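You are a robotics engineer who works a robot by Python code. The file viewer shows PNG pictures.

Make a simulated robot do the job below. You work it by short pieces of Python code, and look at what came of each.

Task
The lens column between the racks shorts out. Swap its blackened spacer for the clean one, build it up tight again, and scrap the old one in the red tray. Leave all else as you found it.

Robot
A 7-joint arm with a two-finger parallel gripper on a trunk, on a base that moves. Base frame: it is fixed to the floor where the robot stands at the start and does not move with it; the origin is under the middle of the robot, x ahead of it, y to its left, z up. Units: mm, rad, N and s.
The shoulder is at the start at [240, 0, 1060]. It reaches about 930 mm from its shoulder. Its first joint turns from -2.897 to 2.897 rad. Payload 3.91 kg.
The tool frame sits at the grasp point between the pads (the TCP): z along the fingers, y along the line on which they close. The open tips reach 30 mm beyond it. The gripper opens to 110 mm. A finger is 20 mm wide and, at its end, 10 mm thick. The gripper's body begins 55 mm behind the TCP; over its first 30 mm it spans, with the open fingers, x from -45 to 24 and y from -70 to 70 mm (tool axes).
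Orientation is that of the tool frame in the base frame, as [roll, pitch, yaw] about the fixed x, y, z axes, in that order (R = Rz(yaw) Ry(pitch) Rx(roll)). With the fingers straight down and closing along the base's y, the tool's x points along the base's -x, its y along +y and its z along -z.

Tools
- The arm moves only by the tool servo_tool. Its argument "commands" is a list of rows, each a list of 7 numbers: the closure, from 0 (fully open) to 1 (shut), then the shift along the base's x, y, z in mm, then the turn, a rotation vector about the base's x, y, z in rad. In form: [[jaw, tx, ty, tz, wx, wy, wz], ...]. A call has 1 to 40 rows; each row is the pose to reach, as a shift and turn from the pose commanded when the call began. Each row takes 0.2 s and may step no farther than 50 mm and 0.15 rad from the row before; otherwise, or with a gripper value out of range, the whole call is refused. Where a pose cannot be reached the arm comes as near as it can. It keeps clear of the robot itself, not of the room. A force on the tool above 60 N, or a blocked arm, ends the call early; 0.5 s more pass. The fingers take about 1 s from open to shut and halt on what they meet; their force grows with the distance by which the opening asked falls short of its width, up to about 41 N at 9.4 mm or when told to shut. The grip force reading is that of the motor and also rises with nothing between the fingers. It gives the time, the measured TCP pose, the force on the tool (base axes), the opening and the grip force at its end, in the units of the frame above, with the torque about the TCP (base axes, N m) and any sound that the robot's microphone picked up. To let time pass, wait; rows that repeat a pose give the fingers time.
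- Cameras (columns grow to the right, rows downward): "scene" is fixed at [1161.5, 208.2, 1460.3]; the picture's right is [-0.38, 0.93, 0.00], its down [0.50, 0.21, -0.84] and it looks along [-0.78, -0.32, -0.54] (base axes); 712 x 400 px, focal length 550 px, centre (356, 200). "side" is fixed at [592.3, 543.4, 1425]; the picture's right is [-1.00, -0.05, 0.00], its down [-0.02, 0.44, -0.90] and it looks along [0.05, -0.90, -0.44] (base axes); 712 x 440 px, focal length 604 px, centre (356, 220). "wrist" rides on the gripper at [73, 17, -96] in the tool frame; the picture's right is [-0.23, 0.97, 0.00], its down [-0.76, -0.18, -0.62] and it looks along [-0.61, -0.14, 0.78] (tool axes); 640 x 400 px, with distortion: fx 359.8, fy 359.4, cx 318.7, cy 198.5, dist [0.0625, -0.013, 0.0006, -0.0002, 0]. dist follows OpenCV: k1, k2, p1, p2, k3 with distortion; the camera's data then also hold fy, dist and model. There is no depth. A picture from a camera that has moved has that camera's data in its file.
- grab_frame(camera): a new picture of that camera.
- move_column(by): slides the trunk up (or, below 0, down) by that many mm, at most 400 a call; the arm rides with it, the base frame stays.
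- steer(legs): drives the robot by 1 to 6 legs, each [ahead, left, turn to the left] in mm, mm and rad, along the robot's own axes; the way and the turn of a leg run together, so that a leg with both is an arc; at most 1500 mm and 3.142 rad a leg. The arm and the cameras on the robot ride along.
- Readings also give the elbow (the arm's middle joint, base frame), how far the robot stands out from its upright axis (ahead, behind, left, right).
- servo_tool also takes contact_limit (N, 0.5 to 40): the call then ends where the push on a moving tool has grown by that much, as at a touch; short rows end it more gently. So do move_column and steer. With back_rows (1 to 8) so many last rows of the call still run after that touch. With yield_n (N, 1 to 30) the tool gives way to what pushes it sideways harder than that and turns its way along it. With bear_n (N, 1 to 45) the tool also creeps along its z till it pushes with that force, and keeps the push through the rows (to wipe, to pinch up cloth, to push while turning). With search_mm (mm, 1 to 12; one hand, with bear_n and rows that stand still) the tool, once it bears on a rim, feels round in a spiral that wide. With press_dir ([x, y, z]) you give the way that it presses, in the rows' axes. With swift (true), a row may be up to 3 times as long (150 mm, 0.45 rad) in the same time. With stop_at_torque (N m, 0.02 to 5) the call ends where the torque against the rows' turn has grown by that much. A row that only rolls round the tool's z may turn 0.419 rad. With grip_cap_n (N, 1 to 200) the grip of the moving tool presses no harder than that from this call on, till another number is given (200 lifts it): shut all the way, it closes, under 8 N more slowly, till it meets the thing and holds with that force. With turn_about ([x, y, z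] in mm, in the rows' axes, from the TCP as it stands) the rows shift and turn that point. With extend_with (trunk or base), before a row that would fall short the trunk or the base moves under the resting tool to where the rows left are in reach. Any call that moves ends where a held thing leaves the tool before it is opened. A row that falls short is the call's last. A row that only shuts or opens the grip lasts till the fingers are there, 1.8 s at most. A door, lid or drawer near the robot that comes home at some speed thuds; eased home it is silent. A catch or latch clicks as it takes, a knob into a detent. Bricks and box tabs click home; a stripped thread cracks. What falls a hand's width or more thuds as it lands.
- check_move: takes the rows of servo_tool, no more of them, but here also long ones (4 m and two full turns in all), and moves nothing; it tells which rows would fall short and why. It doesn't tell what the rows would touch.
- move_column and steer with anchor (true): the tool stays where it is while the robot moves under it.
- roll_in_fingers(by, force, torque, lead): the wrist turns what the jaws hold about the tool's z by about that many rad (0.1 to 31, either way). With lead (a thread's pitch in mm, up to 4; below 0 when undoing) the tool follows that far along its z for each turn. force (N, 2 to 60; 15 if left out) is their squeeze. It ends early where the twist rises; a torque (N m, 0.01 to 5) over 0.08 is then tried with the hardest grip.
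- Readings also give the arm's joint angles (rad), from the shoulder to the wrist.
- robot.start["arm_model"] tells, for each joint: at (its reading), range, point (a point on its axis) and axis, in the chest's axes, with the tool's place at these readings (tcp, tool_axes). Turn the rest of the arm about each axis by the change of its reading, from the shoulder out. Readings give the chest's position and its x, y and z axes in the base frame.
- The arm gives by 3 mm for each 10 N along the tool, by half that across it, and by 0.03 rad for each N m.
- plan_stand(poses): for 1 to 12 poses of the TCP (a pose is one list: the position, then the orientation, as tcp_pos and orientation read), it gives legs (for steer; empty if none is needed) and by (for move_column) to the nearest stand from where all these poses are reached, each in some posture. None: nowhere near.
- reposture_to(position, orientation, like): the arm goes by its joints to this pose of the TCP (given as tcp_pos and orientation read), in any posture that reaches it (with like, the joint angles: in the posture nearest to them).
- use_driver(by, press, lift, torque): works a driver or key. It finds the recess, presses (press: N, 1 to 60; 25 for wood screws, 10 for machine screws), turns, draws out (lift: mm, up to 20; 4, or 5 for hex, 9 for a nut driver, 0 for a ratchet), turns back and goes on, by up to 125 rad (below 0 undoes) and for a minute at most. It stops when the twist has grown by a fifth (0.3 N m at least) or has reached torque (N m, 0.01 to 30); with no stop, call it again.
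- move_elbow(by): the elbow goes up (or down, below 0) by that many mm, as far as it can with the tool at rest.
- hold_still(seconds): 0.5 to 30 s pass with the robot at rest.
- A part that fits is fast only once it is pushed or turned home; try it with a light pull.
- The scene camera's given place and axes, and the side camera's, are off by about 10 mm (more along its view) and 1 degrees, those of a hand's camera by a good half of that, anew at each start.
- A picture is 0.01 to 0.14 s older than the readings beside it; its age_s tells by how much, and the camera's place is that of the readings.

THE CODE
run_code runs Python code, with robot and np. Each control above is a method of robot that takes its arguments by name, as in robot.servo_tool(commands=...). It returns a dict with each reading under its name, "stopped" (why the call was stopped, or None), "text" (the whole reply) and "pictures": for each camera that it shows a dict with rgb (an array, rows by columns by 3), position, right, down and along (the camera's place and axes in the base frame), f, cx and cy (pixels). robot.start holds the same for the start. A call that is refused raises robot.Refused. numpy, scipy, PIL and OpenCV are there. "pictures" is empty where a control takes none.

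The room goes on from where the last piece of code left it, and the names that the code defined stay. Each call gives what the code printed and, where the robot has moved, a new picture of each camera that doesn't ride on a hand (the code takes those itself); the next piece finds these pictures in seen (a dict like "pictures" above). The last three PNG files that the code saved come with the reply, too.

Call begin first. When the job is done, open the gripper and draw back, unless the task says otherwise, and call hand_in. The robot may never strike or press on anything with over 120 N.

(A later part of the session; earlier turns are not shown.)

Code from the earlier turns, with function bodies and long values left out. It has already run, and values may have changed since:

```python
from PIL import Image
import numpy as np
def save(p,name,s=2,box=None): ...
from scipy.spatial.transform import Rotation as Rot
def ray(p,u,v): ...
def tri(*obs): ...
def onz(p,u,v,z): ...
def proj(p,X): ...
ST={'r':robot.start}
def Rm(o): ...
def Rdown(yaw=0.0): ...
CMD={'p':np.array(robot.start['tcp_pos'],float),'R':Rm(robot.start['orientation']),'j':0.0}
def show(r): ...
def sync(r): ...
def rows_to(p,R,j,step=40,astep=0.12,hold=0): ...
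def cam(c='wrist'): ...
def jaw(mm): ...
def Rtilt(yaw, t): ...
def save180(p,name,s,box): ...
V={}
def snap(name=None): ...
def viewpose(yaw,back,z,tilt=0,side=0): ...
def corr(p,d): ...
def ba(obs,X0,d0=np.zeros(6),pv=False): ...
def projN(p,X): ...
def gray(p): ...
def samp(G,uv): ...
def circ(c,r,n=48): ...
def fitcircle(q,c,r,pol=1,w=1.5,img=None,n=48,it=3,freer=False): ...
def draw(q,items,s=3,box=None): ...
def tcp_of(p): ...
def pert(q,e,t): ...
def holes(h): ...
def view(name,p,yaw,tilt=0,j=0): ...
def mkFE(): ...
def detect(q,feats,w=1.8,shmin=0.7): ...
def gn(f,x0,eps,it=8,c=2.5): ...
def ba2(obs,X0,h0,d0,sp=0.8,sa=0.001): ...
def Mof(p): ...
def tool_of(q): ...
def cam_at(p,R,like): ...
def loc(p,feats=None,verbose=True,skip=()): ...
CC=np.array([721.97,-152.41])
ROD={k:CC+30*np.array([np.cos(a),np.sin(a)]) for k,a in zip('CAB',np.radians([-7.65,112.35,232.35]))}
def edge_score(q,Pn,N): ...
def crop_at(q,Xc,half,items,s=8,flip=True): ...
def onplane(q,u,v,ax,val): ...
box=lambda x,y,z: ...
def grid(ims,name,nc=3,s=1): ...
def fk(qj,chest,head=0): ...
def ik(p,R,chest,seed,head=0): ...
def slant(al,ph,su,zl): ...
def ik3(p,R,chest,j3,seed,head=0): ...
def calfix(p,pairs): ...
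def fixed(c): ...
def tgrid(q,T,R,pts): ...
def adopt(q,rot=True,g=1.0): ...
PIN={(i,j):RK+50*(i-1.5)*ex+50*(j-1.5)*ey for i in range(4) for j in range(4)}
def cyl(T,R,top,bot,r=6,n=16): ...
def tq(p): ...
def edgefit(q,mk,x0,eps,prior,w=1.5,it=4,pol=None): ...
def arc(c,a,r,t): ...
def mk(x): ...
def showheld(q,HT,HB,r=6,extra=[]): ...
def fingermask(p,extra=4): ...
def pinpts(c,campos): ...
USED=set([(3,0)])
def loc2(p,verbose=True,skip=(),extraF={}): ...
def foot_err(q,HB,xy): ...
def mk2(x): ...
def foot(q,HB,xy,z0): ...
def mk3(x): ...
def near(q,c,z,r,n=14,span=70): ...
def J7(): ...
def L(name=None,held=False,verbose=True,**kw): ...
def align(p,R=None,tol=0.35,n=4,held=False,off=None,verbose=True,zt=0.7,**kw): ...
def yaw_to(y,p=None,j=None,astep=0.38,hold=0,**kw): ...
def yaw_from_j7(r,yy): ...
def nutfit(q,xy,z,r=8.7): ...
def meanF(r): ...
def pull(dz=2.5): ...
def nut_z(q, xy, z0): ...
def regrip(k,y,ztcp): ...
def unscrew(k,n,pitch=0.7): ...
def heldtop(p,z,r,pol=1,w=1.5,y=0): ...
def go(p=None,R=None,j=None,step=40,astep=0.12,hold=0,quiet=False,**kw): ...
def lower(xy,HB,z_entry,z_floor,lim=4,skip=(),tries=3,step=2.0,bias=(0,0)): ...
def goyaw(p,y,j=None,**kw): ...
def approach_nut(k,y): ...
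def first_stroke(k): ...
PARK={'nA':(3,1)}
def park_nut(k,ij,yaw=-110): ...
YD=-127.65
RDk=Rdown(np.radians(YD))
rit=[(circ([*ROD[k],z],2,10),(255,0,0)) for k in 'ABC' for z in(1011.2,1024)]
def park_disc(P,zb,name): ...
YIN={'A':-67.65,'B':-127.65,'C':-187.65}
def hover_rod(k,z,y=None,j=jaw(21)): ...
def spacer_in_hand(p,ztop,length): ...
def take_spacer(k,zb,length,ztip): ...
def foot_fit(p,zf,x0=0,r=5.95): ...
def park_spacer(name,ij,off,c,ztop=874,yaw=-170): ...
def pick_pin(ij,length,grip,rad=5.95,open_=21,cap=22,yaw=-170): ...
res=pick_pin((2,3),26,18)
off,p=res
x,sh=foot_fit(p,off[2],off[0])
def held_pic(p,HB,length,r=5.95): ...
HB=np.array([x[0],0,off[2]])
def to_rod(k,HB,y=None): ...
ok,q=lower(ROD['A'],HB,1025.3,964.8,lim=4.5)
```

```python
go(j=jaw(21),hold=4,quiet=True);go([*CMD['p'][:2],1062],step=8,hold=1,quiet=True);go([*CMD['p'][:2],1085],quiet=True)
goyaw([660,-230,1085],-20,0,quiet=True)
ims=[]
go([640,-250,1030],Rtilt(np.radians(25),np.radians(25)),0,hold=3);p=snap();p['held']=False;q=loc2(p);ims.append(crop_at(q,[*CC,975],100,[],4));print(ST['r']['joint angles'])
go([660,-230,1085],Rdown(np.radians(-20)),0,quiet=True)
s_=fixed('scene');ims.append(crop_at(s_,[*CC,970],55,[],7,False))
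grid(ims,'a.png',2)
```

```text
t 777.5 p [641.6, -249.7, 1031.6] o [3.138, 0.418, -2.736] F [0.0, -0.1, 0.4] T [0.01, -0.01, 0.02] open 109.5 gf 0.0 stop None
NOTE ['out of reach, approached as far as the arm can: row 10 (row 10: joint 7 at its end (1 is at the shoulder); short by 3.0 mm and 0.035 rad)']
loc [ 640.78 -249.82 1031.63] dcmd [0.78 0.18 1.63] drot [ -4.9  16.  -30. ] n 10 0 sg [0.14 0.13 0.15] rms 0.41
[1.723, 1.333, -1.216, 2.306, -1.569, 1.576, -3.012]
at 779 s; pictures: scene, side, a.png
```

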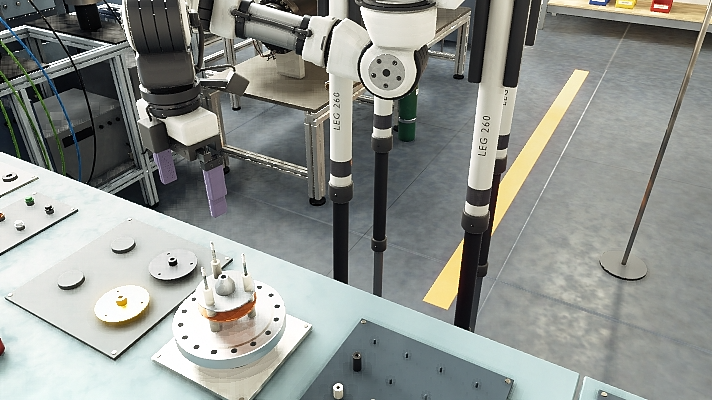

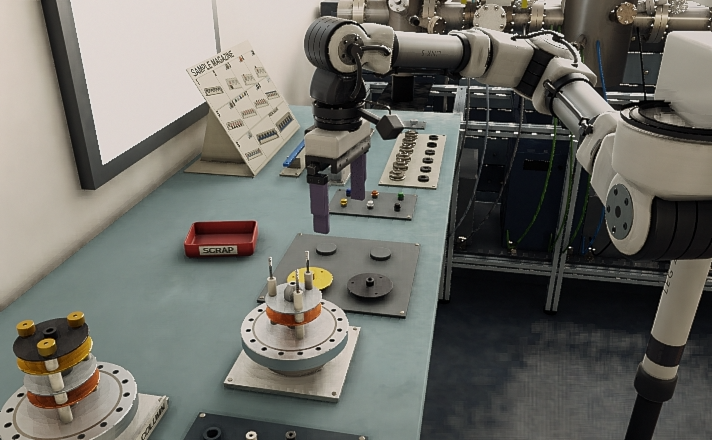

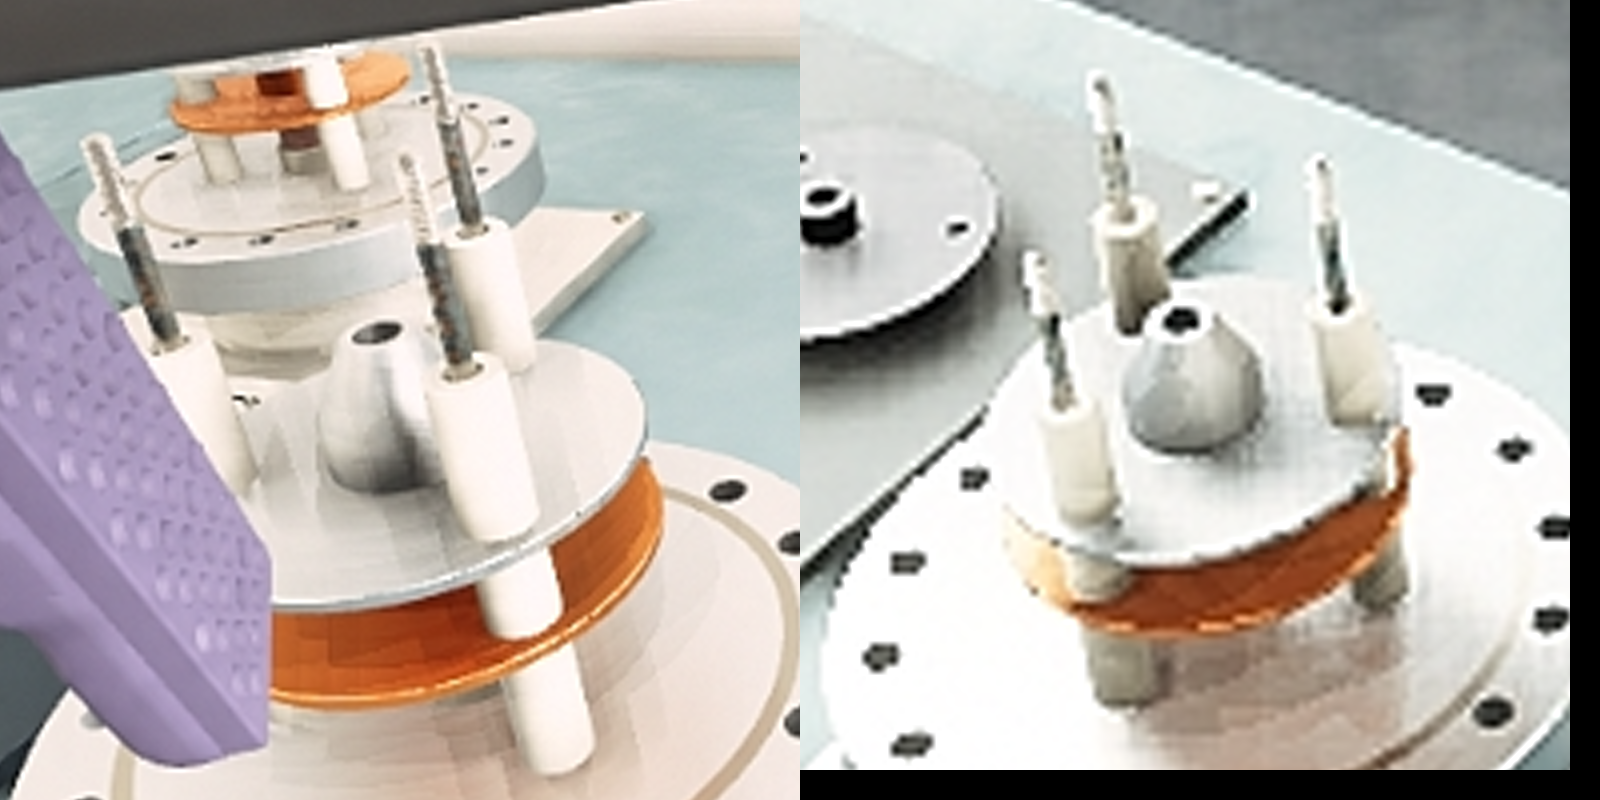

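```python
def disc_fit(p,x0,hubh,prior=(3,3,3,0.01,0.01,0.1),w=4,pic=None):
    """x: centre of the disc's top face in the tool frame, tilt x, tilt y, turn (holes at +-60 and 180 deg)"""
    m=fingermask(dict(p,held=False),3);qq=tq(p)
    def full(x):
        Rr=Rot.from_rotvec([x[3],x[4],0])*Rot.from_euler('z',x[5]);Ps=[];Ns=[]
        def add(c,r,t): N=np.c_[np.cos(t),np.sin(t),0*t];Ps.append(np.array(c)+r*N);Ns.append(N)
        add([0,0,0],39,np.radians(np.linspace(75,285,70)))       # far and side top edge
        add([0,0,2],39,np.radians(np.linspace(-50,70,40)))   # near lower edge
        add([0,0,-hubh],4.0,np.linspace(0,2*np.pi,30,endpoint=False))
        for a in(60,-60,180): add([30*np.cos(np.radians(a)),30*np.sin(np.radians(a)),0],2.6,np.linspace(0,2*np.pi,24,endpoint=False))
        return x[:3]+Rr.apply(np.vstack(Ps)),Rr.apply(np.vstack(Ns))
    uv=projN(qq,full(np.array(x0,float))[0]).round().astype(int);ok=(uv[:,1]>4)&(uv[:,1]<395)&(uv[:,0]>4)&(uv[:,0]<635);ok[ok]=m[uv[ok,1],uv[ok,0]]==0
    mk=lambda x:tuple(a[ok] for a in full(x))
    x,sg,sh,pts=edgefit(qq,mk,np.array(x0,float),[.01]*3+[1e-4]*3,np.array(prior),w=w,it=5)
    print('  disc',x[:3].round(2),(x[3:]*1000).round(1),'sg',sg.round(3),'share %.2f'%sh)
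    if pic: Image.fromarray(draw(qq,[(pts,(255,0,0))],5,(200,20,440,240))).save(pic)
    return x,sh
def hover_disc(P,hubh,open_):
    goyaw([*P,1085],YD,jaw(open_),quiet=True);go([*P,950],quiet=True);go([*P,876+hubh+37],step=10,hold=3,quiet=True)
    q=L('h0');CMD['R']=q['R'];go(R=RDk,hold=3,quiet=True);q=L('h1')
    c=fitcircle(q,[*P,876+hubh],4.0,0,2.5);print(c);off=q['R'].inv().apply(np.r_[c[0][:2],876]-q['T'])
    x,sh=disc_fit(q,np.r_[off,0,0,0],hubh,pic='a.png');return q,x
q,x=hover_disc(np.array([725.7,-346.2]),12,24)
```

```text
loc [ 726.33 -344.7   927.24] dcmd [0.63 1.5  2.24] drot [ 23.4  -0.9 -32.3] n 0 0 sg [0.8 0.8 0.8] rms 0.00
loc [ 727.57 -344.99  928.58] dcmd [1.87 1.21 3.58] drot [-3.6 -3.4  2.1] n 1 0 sg [0.66 0.24 0.5 ] rms 0.06
(array([ 725.92579289, -346.7840055 ,  888.        ]), np.float64(3.9066041606084148), 0.06910363429114673, np.float64(1.0))
  disc [-2.18 -0.4  52.03] [ 2.9  0.9 -4.9] sg [0.046 0.026 0.102 0.003 0.002 0.002] share 0.72
at 786 s; pictures: scene, side, a.png
```

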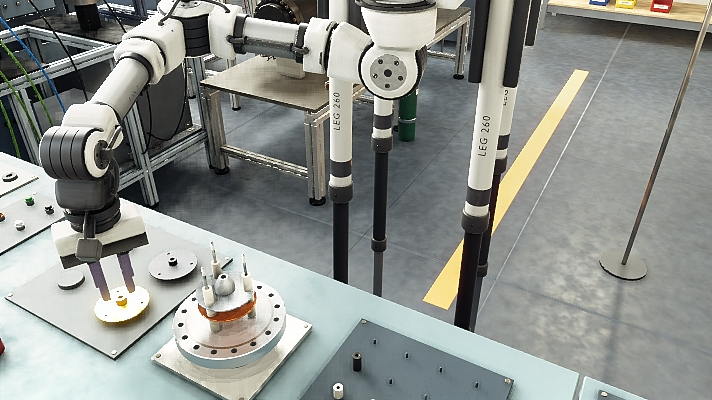

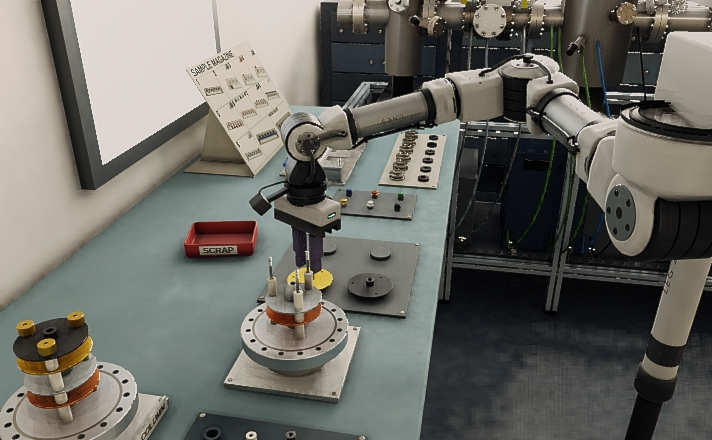

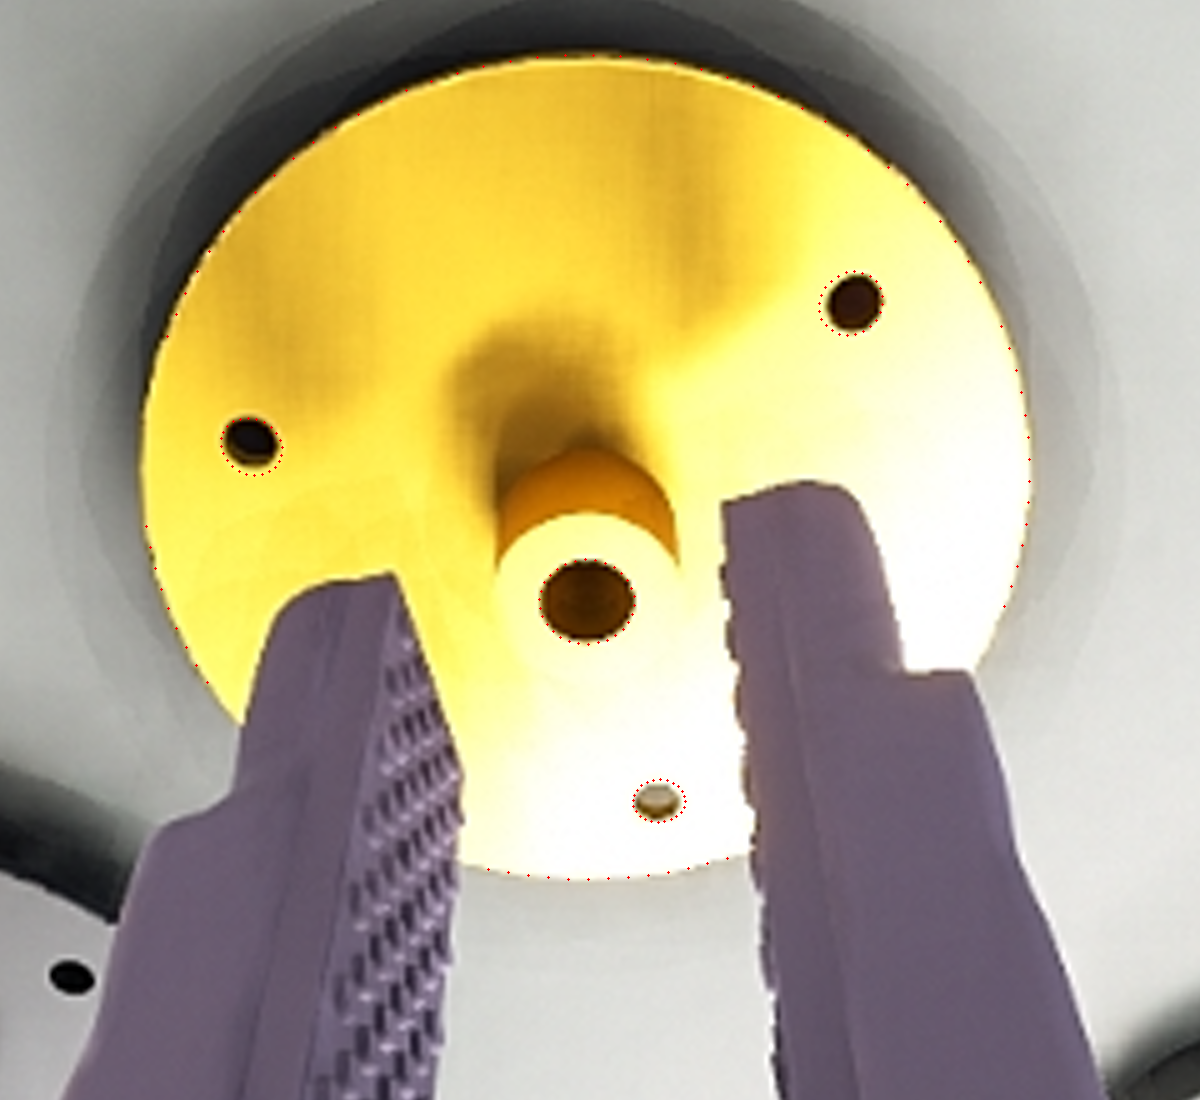

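```python
def grip_disc(q,x,hubh,zt):
    r=go(CMD['p']+q['R'].apply(x[:3]-[0,0,zt+3]),step=4,hold=3,contact_limit=4,quiet=True)
    if r['stopped']: return None
    x=np.r_[0,0,zt+3,x[3:]]
    for k in range(3):
        p=snap();x,sh=disc_fit(p,x,hubh,w=5);e=x[:3]-[0,0,zt]
        if np.linalg.norm(e[:2])<0.45 and abs(e[2])<0.8: break
        r=go(CMD['p']+CMD['R'].apply(e*0.8),step=1.5,hold=3,contact_limit=4,quiet=True);x[:3]-=e*0.8
    r=go(j=1,hold=5,grip_cap_n=30,quiet=True);print('open',r['opening'],r['gripper_force'])
    r=go(CMD['p']+[0,0,30],step=5,hold=3,quiet=True);p=snap('dk');x,sh=disc_fit(p,x,hubh,w=4,pic='a.png');print(meanF(r));return x
xy_=grip_disc(q,x,12,32.5)
x_old,_=disc_fit(V['y2'],[0,0,32.9,0,0,0],12);x_on,_=disc_fit(V['y1'],[0,0,32.9,0,0,0],12)
```

```text
disc [ 0.16 -0.13 34.79] [ 2.6  3.4 -3.1] sg [0.04  0.023 0.081 0.002 0.002 0.002] share 0.75
  disc [ 0.12 -0.06 33.82] [2.4 2.4 0.9] sg [0.04  0.023 0.08  0.002 0.002 0.002] share 0.72
  disc [ 0.1  -0.02 31.8 ] [2.2 3.5 2.9] sg [0.04  0.023 0.077 0.002 0.002 0.002] share 0.72
open 15.0 22.0
  disc [ 0.11 -0.14 31.81] [ 0.6  1.8 -5.5] sg [0.041 0.021 0.075 0.002 0.002 0.002] share 0.74
[ 0.03  0.28 -0.91]
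  disc [-0.02 -0.02 32.79] [-2.   8.9 -1.1] sg [0.052 0.024 0.088 0.002 0.002 0.002] share 0.65
  disc [-0.11 -0.06 32.85] [-3.5  8.3  1.8] sg [0.051 0.026 0.091 0.002 0.002 0.002] share 0.56
at 794 s; pictures: scene, side, a.png
```

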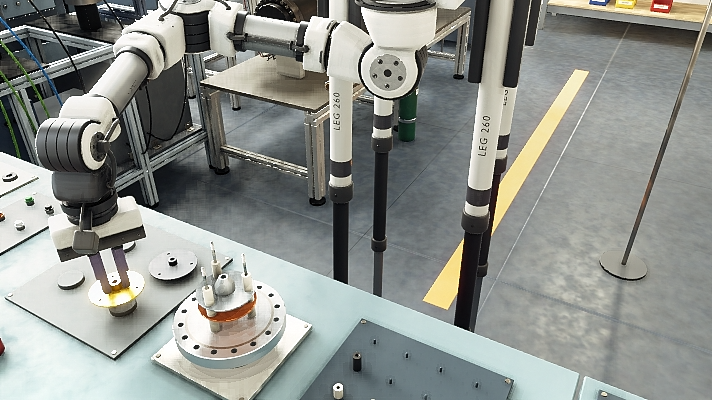

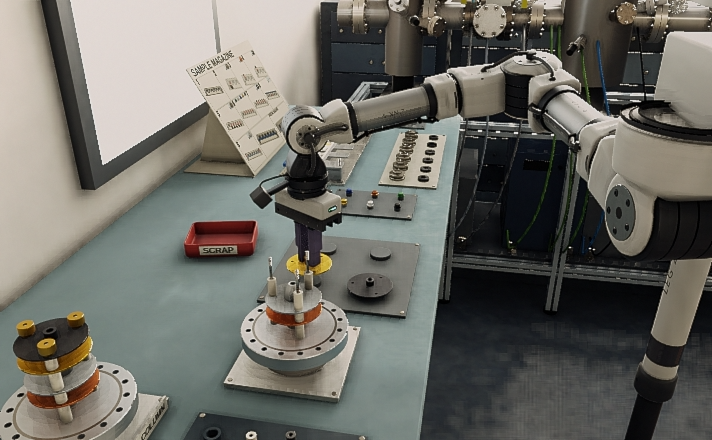

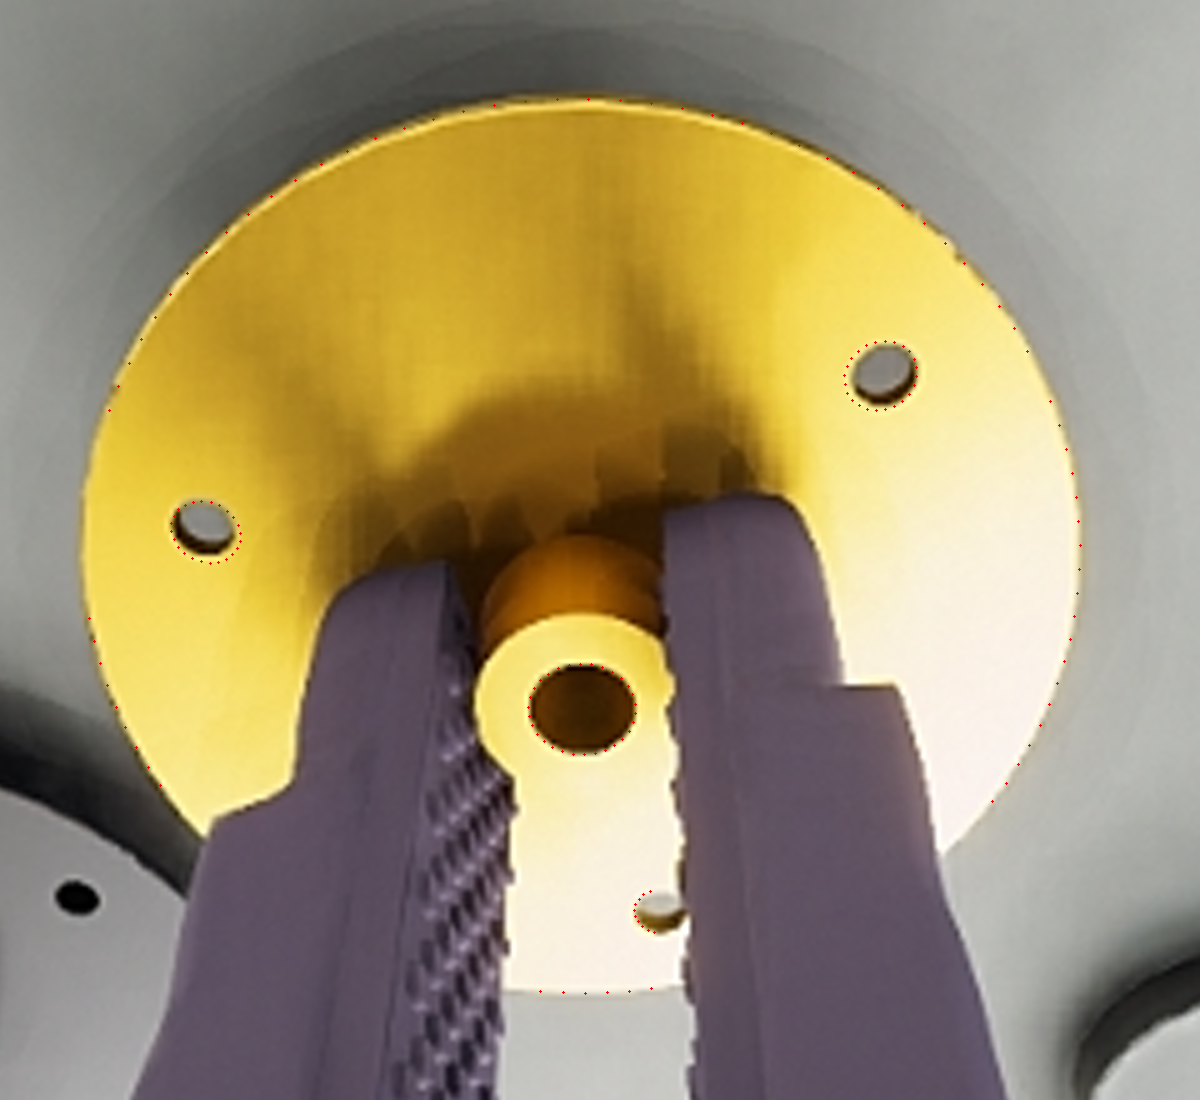

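```python
def lower(xy,HB,z_entry,z_floor,lim=4,skip=(),tries=3,step=2.0,bias=(0,0),big=6):
    xy=np.array(xy,float)+bias
    for t in range(tries):
        q=align([*xy,z_entry+2.5],held=True,off=HB,tol=0.45,n=4,zt=1.2,skip=skip)
        for k in range(40):
            f=q['T']+q['R'].apply(HB)-[*xy,0];inside=f[2]<z_entry-4
            dz=min(step if not inside else big,f[2]-z_floor+0.8);d=-f*[1,1,0]*0.5*(np.linalg.norm(f[:2])>0.35);d[2]=-max(dz,1.0)
            r=go(CMD['p']+d,step=1 if (not inside or f[2]-dz<z_floor+3) else 2,hold=2,contact_limit=lim,quiet=True);q=L(held=True,verbose=False,skip=skip);f=q['T']+q['R'].apply(HB)-[*xy,0]
            F=meanF(r);print('  foot',f.round(2),F)
            if r['stopped'] or F[2]>(2 if f[2]<z_floor+1.5 else 4): adopt(q,rot=False) if r['stopped'] else None;break
            if f[2]<z_floor-0.1: break
        if f[2]<z_floor+1.5: return True,q
        if f[2]<z_entry-5: return False,q
        go(CMD['p']+[0,0,z_entry+2.5-f[2]],hold=2,quiet=True)
    return False,q
def disc_to_column(x):
    HB=x[:3]+[0,0,2]
    go([*CMD['p'][:2],1090],step=30,quiet=True);go([*CC,1090],step=30,quiet=True);go([*CC,1025.3+HB[2]+9],step=8,hold=3,quiet=True)
    q=L(held=True);adopt(q);Rt=RDk*Rot.from_rotvec([0,0,-x[5]*0.5]);go([*CC,1025.3+HB[2]+6],Rt,hold=3,quiet=True);q=L('dc',held=True)
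    x2,_=disc_fit(q,x,12 if x[2]>0 and HUB==12 else 10);return HB,q
HUB=12;HB,q=disc_to_column(xy_)
ok,q=lower(CC,HB,1025.3,990.9,lim=4.5,big=4);print(ok);Image.fromarray(draw(q,rit,3,(150,0,500,290))).save('a.png')
```

```text
loc [ 722.68 -151.7  1070.27] dcmd [0.71 0.71 2.16] drot [-1.4 -3.   1.2] n 6 0 sg [0.16 0.16 0.19] rms 0.57
loc [ 721.61 -151.98 1065.39] dcmd [-0.36  0.43  0.28] drot [ 3.1 -0.4 -3.9] n 7 0 sg [0.15 0.15 0.18] rms 0.58
  disc [ 0.29 -0.05 31.64] [ 5.1  1.9 -3.4] sg [0.055 0.025 0.089 0.002 0.002 0.002] share 0.58
aligned err [-0.03  0.41 -0.98] tilt [ 3.5  0.1 -3.4] iters 1 n 6 sg [0.14 0.14 0.19]
  foot [   0.21   -0.46 1025.49] [-0.24 -0.1  -0.79]
  foot [   0.58   -0.47 1023.83] [-0.45 -0.17 -0.94]
  foot [  -0.18    0.29 1022.44] [-2.48 -1.22  1.44]
  foot [  -0.07    0.18 1019.98] [-2.4  -1.25 -0.34]
  foot [  -0.23    0.09 1015.81] [-0.69 -0.25 -0.71]
  foot [  -0.13   -0.07 1011.23] [-0.19  0.21 -0.88]
  foot [  -0.1    -0.08 1007.73] [-2.17 -0.49 -0.11]
  foot [   0.04   -0.3  1004.  ] [-2.81 -0.51 -0.08]
  foot [  0.01  -0.14 999.51] [-2.9  -1.05 -0.03]
STOP: stopped in row 3: the force on the tool changed by as much as was aske F [-1.4, -0.4, -1.5] None open 15.0
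  foot [ -0.03  -0.13 997.1 ] [-1.4 -0.4 -1.5]
False
at 812 s; pictures: scene, side, a.png
```

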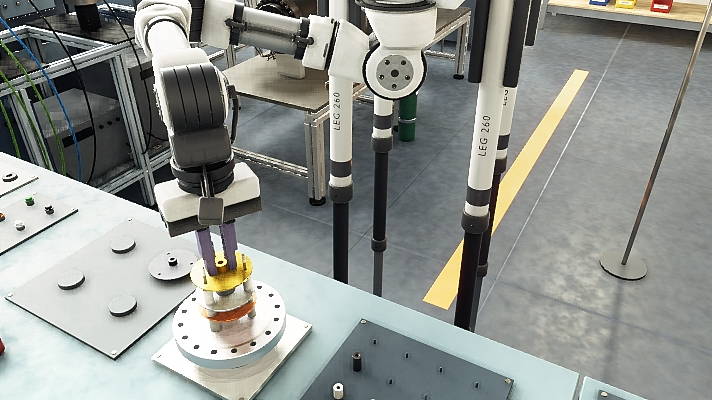

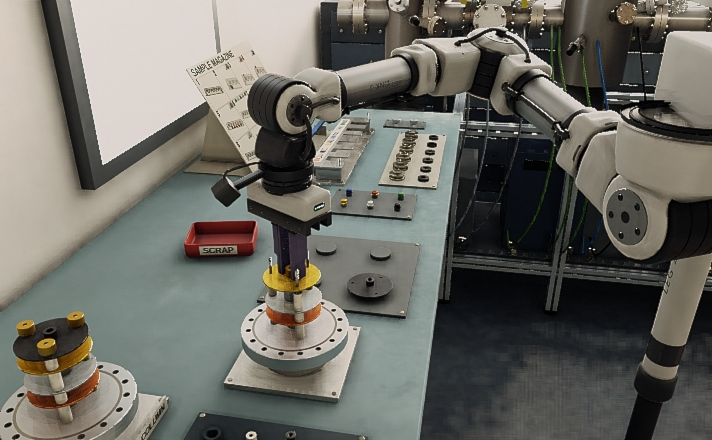

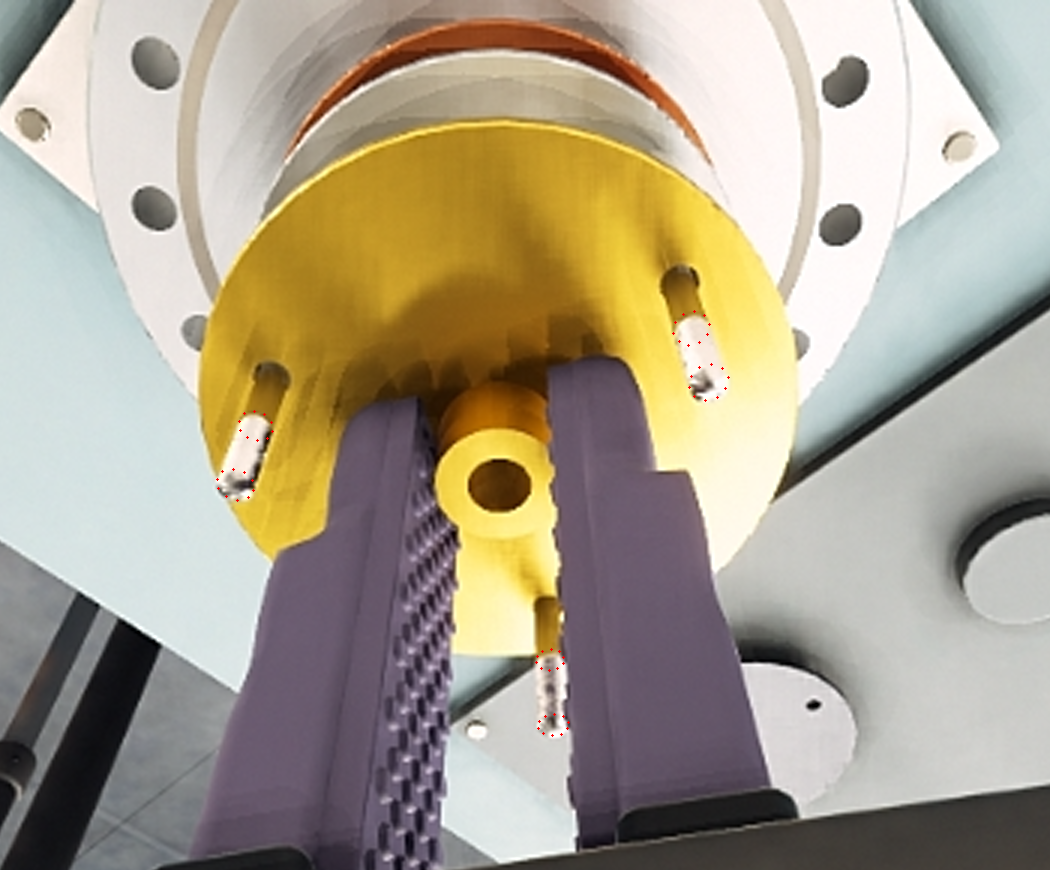

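```python
def seat(xy,HB,z_floor,lim=6,d0=(0,0)):
    first=np.r_[d0,0]
    for k in range(8):
        q=L(held=True,verbose=False);f=q['T']+q['R'].apply(HB)-[*xy,0]
        r=go(CMD['p']+first-[0,0,np.clip(f[2]-z_floor+0.8,1,3)],step=1,hold=3,contact_limit=lim,quiet=True);first=0*first
        q=L(held=True,verbose=False);f=q['T']+q['R'].apply(HB)-[*xy,0];F=meanF(r);print('  foot',f.round(2),F)
        if r['stopped']: adopt(q,rot=False)
        if f[2]<z_floor+1.0 and (r['stopped'] or F[2]>1.5): return True,q
        if r['stopped']: return False,q
    return False,q
ok,q=seat(CC,HB,990.9,d0=(-0.4,-0.1));print(ok)
if ok:
    go(j=jaw(22),hold=4,quiet=True);go([*CMD['p'][:2],1062],step=5,hold=2,contact_limit=5,quiet=True);q=L('yon')
    print(fitcircle(q,[*CC,1005],4.0,0,1.5));disc_fit(q,np.r_[q['R'].inv().apply([*CC,992.9]-q['T']),0,0,0],12);print('expected',q['R'].inv().apply([*CC,992.9]-q['T']).round(2))
    go([*CMD['p'][:2],1085],quiet=True);save(q,'a.png',2)
```

```text
foot [  0.04  -0.16 994.55] [-0.19 -0.22 -1.19]
  foot [ -0.21  -0.32 991.59] [ 0.12  0.03 -0.88]
  foot [ -0.06  -0.35 990.78] [-0.01 -0.01  2.08]
True
loc [ 721.5  -152.67 1062.63] dcmd [-0.11  0.05  0.63] drot [-6.7  5.2 -1. ] n 8 0 sg [0.15 0.14 0.16] rms 0.62
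(array([ 721.94146303, -152.52083836, 1005.        ]), np.float64(3.9402991271494248), 0.06255732987135589, np.float64(1.0))
  disc [ 0.96  0.26 69.45] [-0.9  6.6 -2.8] sg [0.046 0.028 0.121 0.003 0.003 0.002] share 0.67
expected [ 1.09  0.21 69.73]
at 820 s; pictures: scene, side, a.png
```

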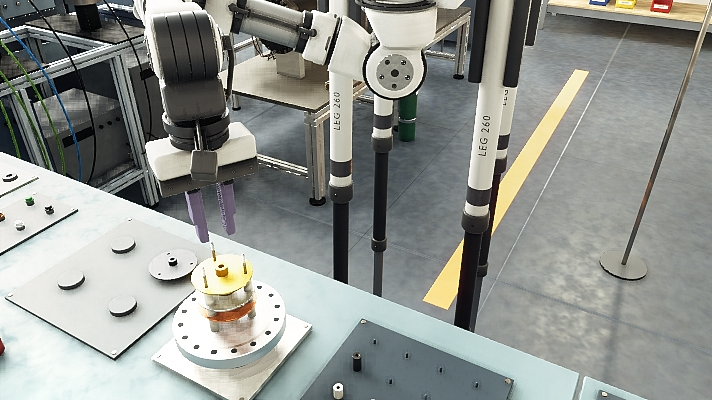

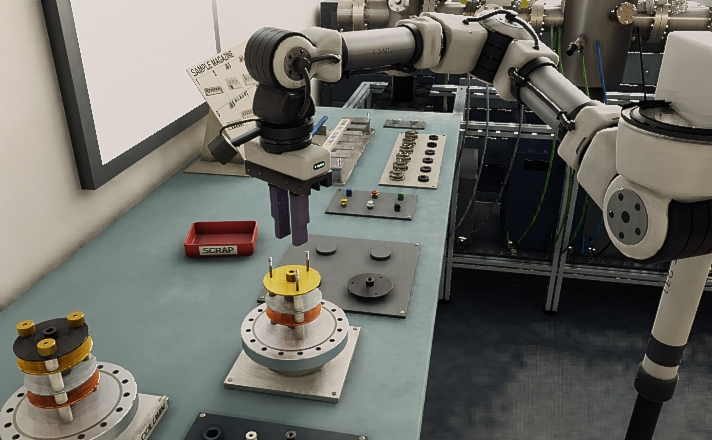

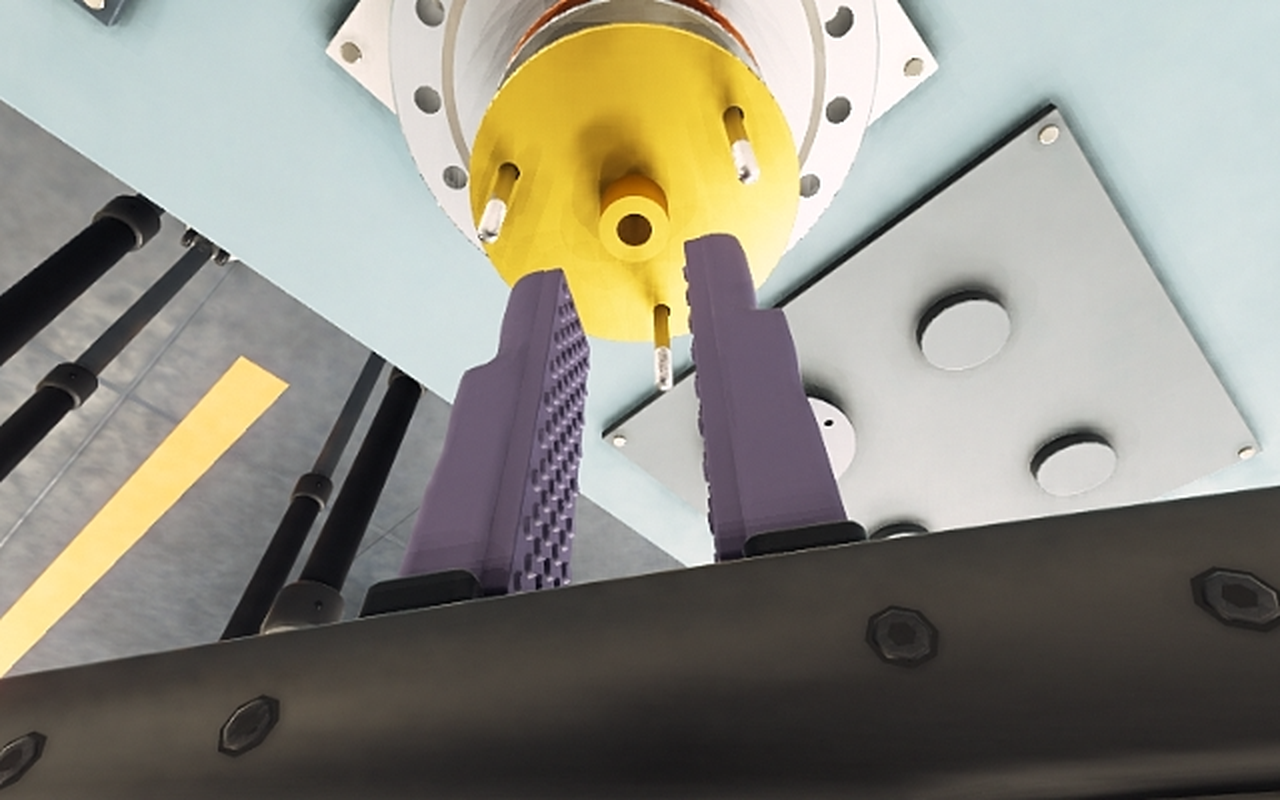

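```python
def refit_spacer(k):
    ij=PARK['s'+k];res=pick_pin(ij,16.3,12)
    if res is None: return False
    off,p=res;x,sh=foot_fit(p,off[2],off[0]);c,c2=spacer_in_hand(p,off[2]-16.3,16.3)
    if sh<0.6 or abs(x[0])>1.5 or not 9.5<p['open']<11.5: print('check grip');Image.fromarray(held_pic(p,off,16.3)).save('a.png');return False
    HB=np.array([x[0],0,off[2]]);Image.fromarray(held_pic(p,HB,16.3)).save('a.png')
    q=to_rod(k,HB);USED.discard(ij)
    ok,q=lower(ROD[k],HB,1025.3,992.9,lim=4.5);print(ok)
    if ok:
        go(j=jaw(21),hold=4,quiet=True);go([*CMD['p'][:2],1062],step=8,hold=2,quiet=True);q=L();save(q,'b.png',1.5);go([*CMD['p'][:2],1085],quiet=True)
    return ok
ok=refit_spacer('A')
```

```text
loc [750.33  20.51 918.49] dcmd [-0.05  0.14  0.19] drot [-3.3  1.5  2.2] n 0 3 sg [0.3  0.22 0.35] rms 0.62
  part at [0.19 0.14] 6.01 0.92
aligned err [-0.55  0.38  0.85] tilt [-2.7  1.6  2.2] iters 3 n 3 sg [0.42 0.38 0.42]
loc [749.44  21.02 900.37] dcmd [-0.21  0.23  0.45] drot [4.6 3.5 3.3] n 0 4 sg [0.34 0.26 0.35] rms 0.68
  foot in tool [ 1.11  0.87 34.36] open 10.3 20.2
  open 10.3 20.1
  foot fit [0.68 0.04] 0.86
  held bore [ 0.75  0.14 18.06] 2.77 0.85  rim [ 1.11  0.37 18.06] 5.91 0.48
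loc [ 710.76 -123.85 1068.83] dcmd [0.2  0.81 0.17] drot [-2.3  1.2 -3.3] n 9 0 sg [0.15 0.14 0.14] rms 0.43
loc [ 710.81 -124.31 1065.21] dcmd [ 0.25  0.36 -0.46] drot [-1.7  2.2 -3.6] n 9 0 sg [0.15 0.14 0.14] rms 0.54
aligned err [0.28 0.01 0.16] tilt [-2.4  2.4 -3.5] iters 2 n 9 sg [0.15 0.14 0.14]
  foot [  -0.57   -0.53 1026.77] [0.01 0.14 0.49]
  foot [  -0.49   -0.4  1024.7 ] [ 0.37 -0.35 -0.51]
  foot [   0.49    0.09 1022.37] [-0.54 -0.02  0.03]
  foot [  -0.5    -0.37 1021.43] [ 0.26 -0.27 -0.41]
  foot [  -0.66    0.27 1018.4 ] [-0.06 -0.34  0.22]
  foot [   0.57   -0.08 1012.38] [-0.05  0.19  0.3 ]
  foot [   0.29   -0.16 1006.65] [-0.25  0.1  -0.17]
  foot [  -0.24   -0.3  1000.07] [-0.23 -0.22  0.05]
  foot [  0.24   0.47 994.67] [-2.01 -1.37  0.85]
STOP: stopped in row 4: the force on the tool changed by as much as was aske F [0.0, 0.5, 0.0] None open 10.2
  foot [  0.19   0.41 993.95] [0.  0.5 0. ]
True
loc [ 710.75 -124.86 1061.89] dcmd [-0.33 -0.07 -0.11] drot [-2.3  2.5 -3.4] n 8 0 sg [0.14 0.14 0.14] rms 0.40
at 859 s; pictures: scene, side, a.png, b.png
```

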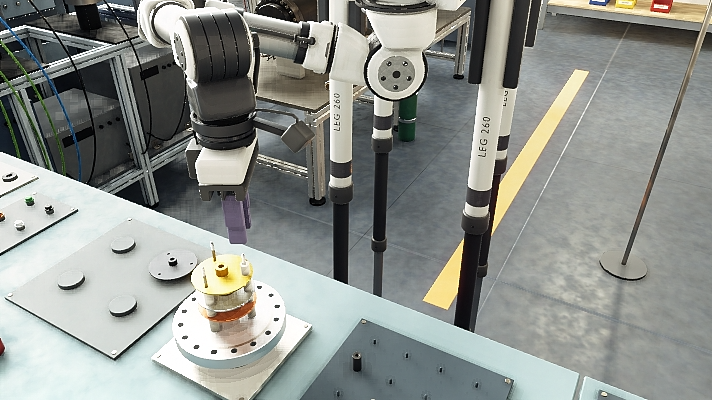

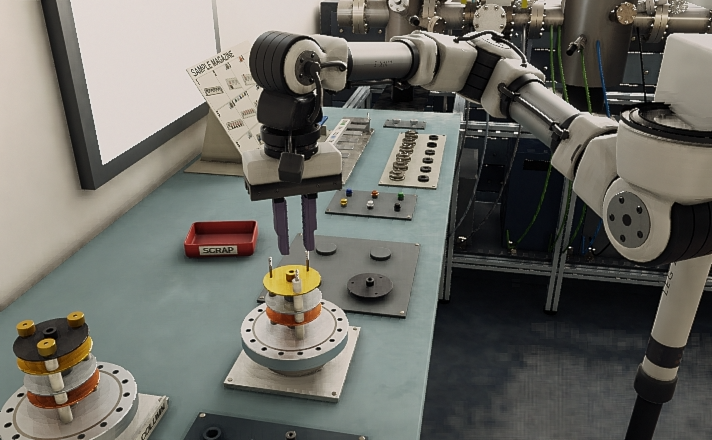

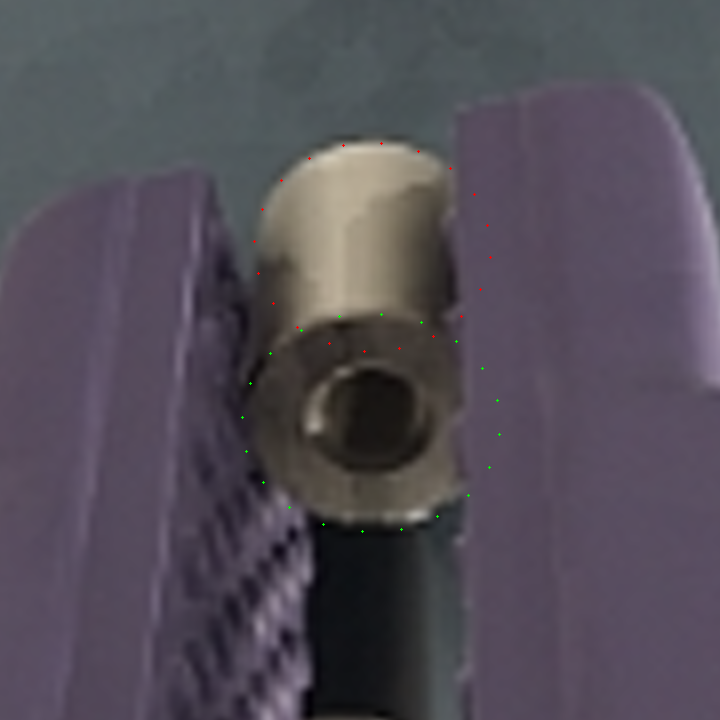

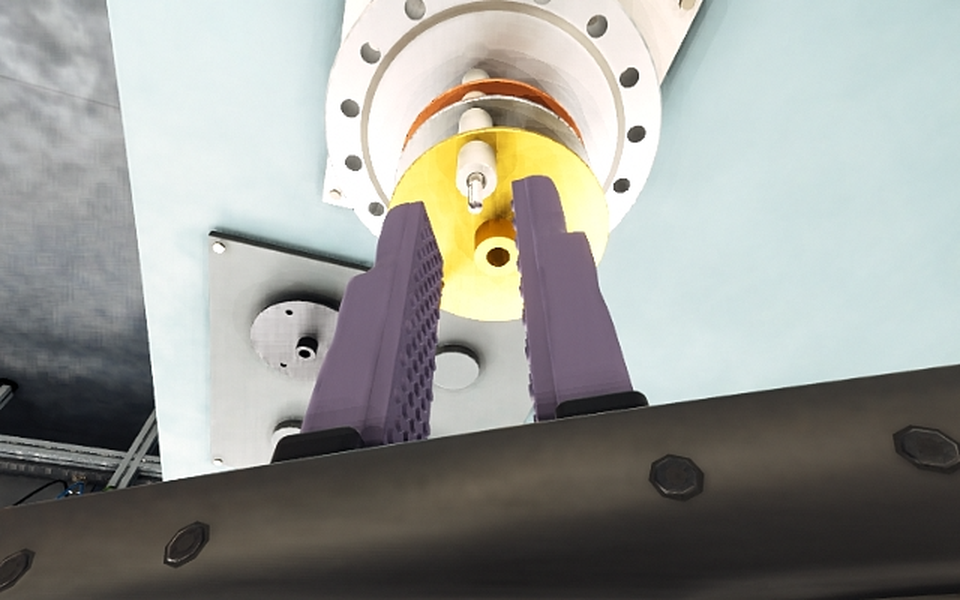

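```python
ok=refit_spacer('B')
```

```text
loc [758.3   69.13 918.35] dcmd [ 1.22 -0.79  0.05] drot [ 1.5  2.5 -5.1] n 0 6 sg [0.13 0.12 0.2 ] rms 0.45
  part at [ 0.33 -0.01] 6.0 0.83
aligned err [ 0.8  -0.94 -0.32] tilt [1.3 2.2 4. ] iters 3 n 5 sg [0.12 0.11 0.19]
loc [757.51  69.37 900.02] dcmd [-0.64  0.92 -0.83] drot [1.3 2.1 3.6] n 0 5 sg [0.12 0.11 0.19] rms 0.45
  foot in tool [ 0.05 -0.51 34.03] open 10.4 20.9
  open 10.4 20.7
  foot fit [-0.56  0.06] 0.82
  held bore [-0.61 -0.01 17.73] 2.84 0.79  rim [-0.52  0.06 17.73] 5.69 0.52
loc [ 701.89 -176.   1067.34] dcmd [-1.75  0.16 -0.98] drot [-2.7 -0.5  4.2] n 11 0 sg [0.16 0.15 0.14] rms 0.64
loc [ 704.15 -176.14 1066.41] dcmd [0.51 0.02 1.08] drot [ 4.1  3.1 -4.5] n 10 0 sg [0.15 0.15 0.14] rms 0.49
aligned err [-0.17  0.2  -0.73] tilt [ 4.7  2.6 -4.1] iters 2 n 11 sg [0.14 0.13 0.13]
  foot [  -0.1     0.1  1025.86] [ 0.35 -0.27 -0.08]
  foot [   0.09    0.13 1023.23] [ 0.02 -0.09 -0.17]
  foot [  -0.2     0.7  1020.87] [ 0.1  -0.86  0.17]
  foot [  -0.17    0.44 1015.45] [-0.34 -0.02  0.35]
  foot [   0.08   -0.31 1009.96] [-0.31  0.75  0.01]
  foot [  -0.21   -0.2  1004.09] [ 0.61  0.1  -0.12]
  foot [ -0.24  -0.22 997.79] [ 0.27 -0.06 -0.31]
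STOP: stopped in row 8: the force on the tool changed by as much as was aske F [-0.2, 0.8, 0.4] [-0.57, 2.26, 3.75] open 10.4
  foot [  0.06  -0.23 993.47] [-0.57  2.26  3.75]
True
loc [ 703.9  -176.71 1062.36] dcmd [0.26 0.35 0.36] drot [ 4.5  2.4 -4.1] n 12 0 sg [0.14 0.13 0.13] rms 0.43
at 896 s; pictures: scene, side, a.png, b.png
```

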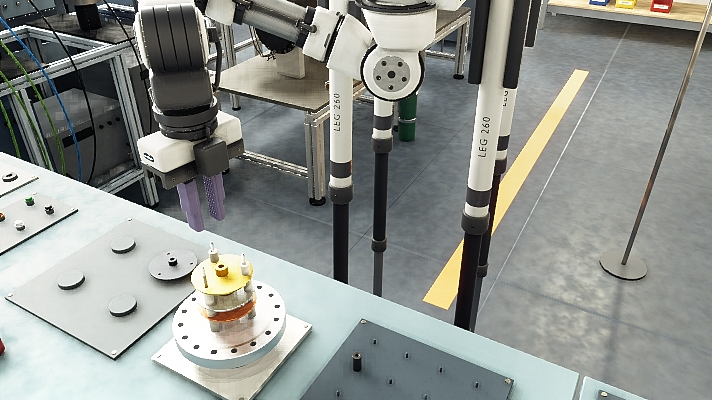

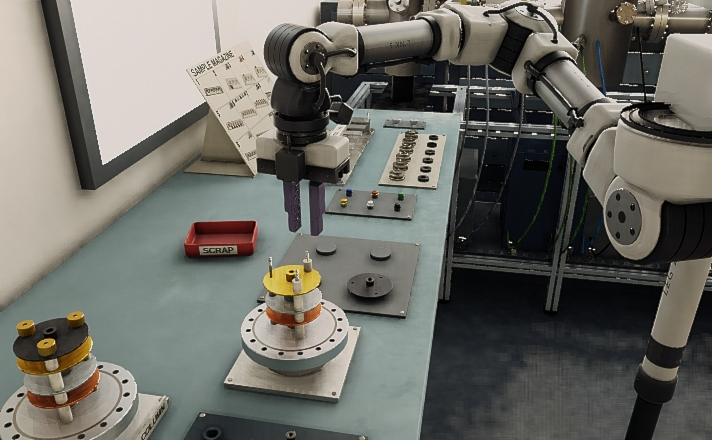

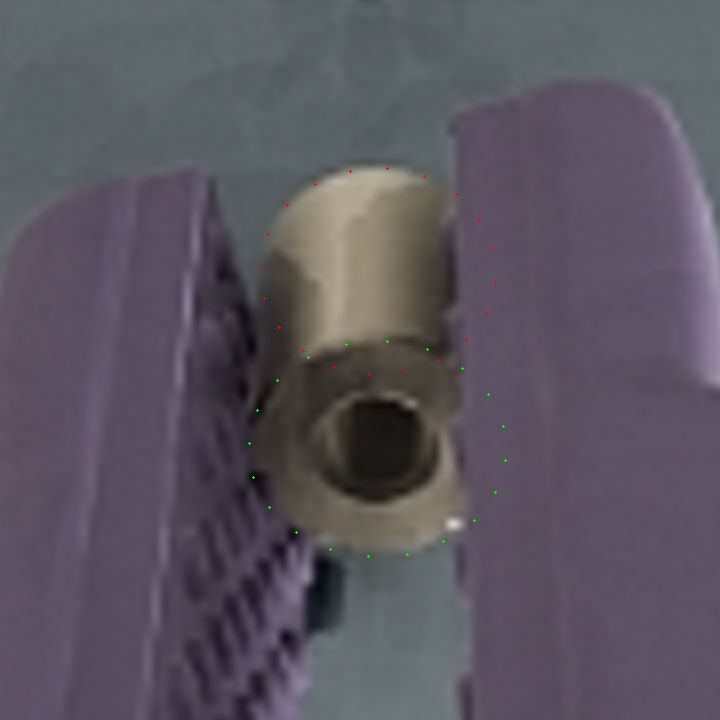

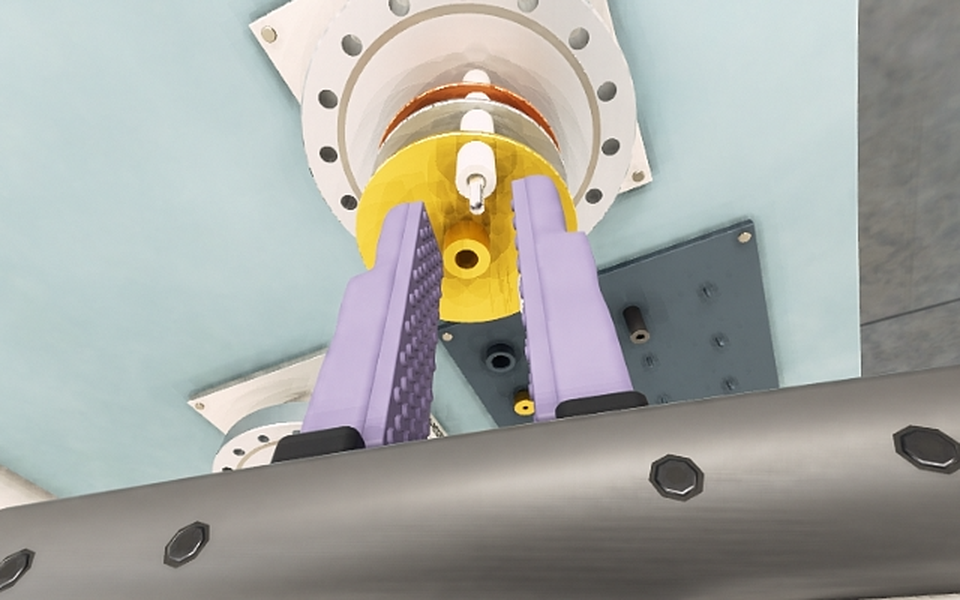

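```python
ok=refit_spacer('C')
```

```text
loc [764.95 119.82 917.17] dcmd [ 1.17  0.34 -1.13] drot [-6.6  5.1 -3.3] n 0 5 sg [0.12 0.1  0.23] rms 0.33
  part at [0.36 0.42] 5.99 0.83
aligned err [ 0.19  0.25 -0.16] tilt [ 4.2 -0.6 -3.8] iters 2 n 4 sg [0.11 0.09 0.21]
loc [764.38 120.03 900.12] dcmd [-0.52 -1.12  0.58] drot [ 3.7 -0.7 -3.7] n 0 5 sg [0.1  0.09 0.19] rms 0.43
  foot in tool [-0.31  0.21 34.12] open 10.9 19.6
  open 10.9 19.9
  foot fit [-0.65  0.12] 0.82
  held bore [-0.62  0.06 17.82] 2.8 0.79  rim [-0.54  0.06 17.82] 5.74 0.58
loc [ 750.7  -157.4  1069.43] dcmd [-1.01 -0.99  1.01] drot [ 3.7 -2.4  3.5] n 9 0 sg [0.14 0.14 0.15] rms 0.69
loc [ 751.43 -155.58 1065.67] dcmd [-0.28  0.82  0.25] drot [-6.8  1.4 -5.1] n 11 0 sg [0.13 0.11 0.14] rms 0.53
aligned err [-0.51 -0.17 -0.34] tilt [-6.9  1.8 -4.8] iters 4 n 10 sg [0.13 0.13 0.14]
  foot [  -0.36   -0.03 1025.12] [-0.43 -0.12 -0.1 ]
  foot [   0.82   -0.   1024.  ] [-0.23 -0.4   1.07]
  foot [  -0.24   -0.34 1021.41] [ 0.27  0.26 -0.05]
  foot [  -0.27   -0.35 1020.46] [-0.25  0.52 -0.38]
  foot [  -0.06   -0.36 1014.52] [-0.02 -0.15 -0.33]
  foot [  -0.05    0.36 1007.81] [ 0.36 -0.19  0.09]
  foot [  -0.08    0.25 1001.19] [0.2  0.08 0.15]
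  foot [ -0.11   0.32 996.01] [-0.22 -0.08 -0.07]
  foot [ -0.43   0.04 993.68] [ 1.18 -1.47  2.81]
True
loc [ 751.96 -156.55 1062.16] dcmd [-0.44 -0.08  0.16] drot [ 0.   4.4 -6. ] n 10 0 sg [0.13 0.11 0.14] rms 0.54
at 936 s; pictures: scene, side, a.png, b.png
```

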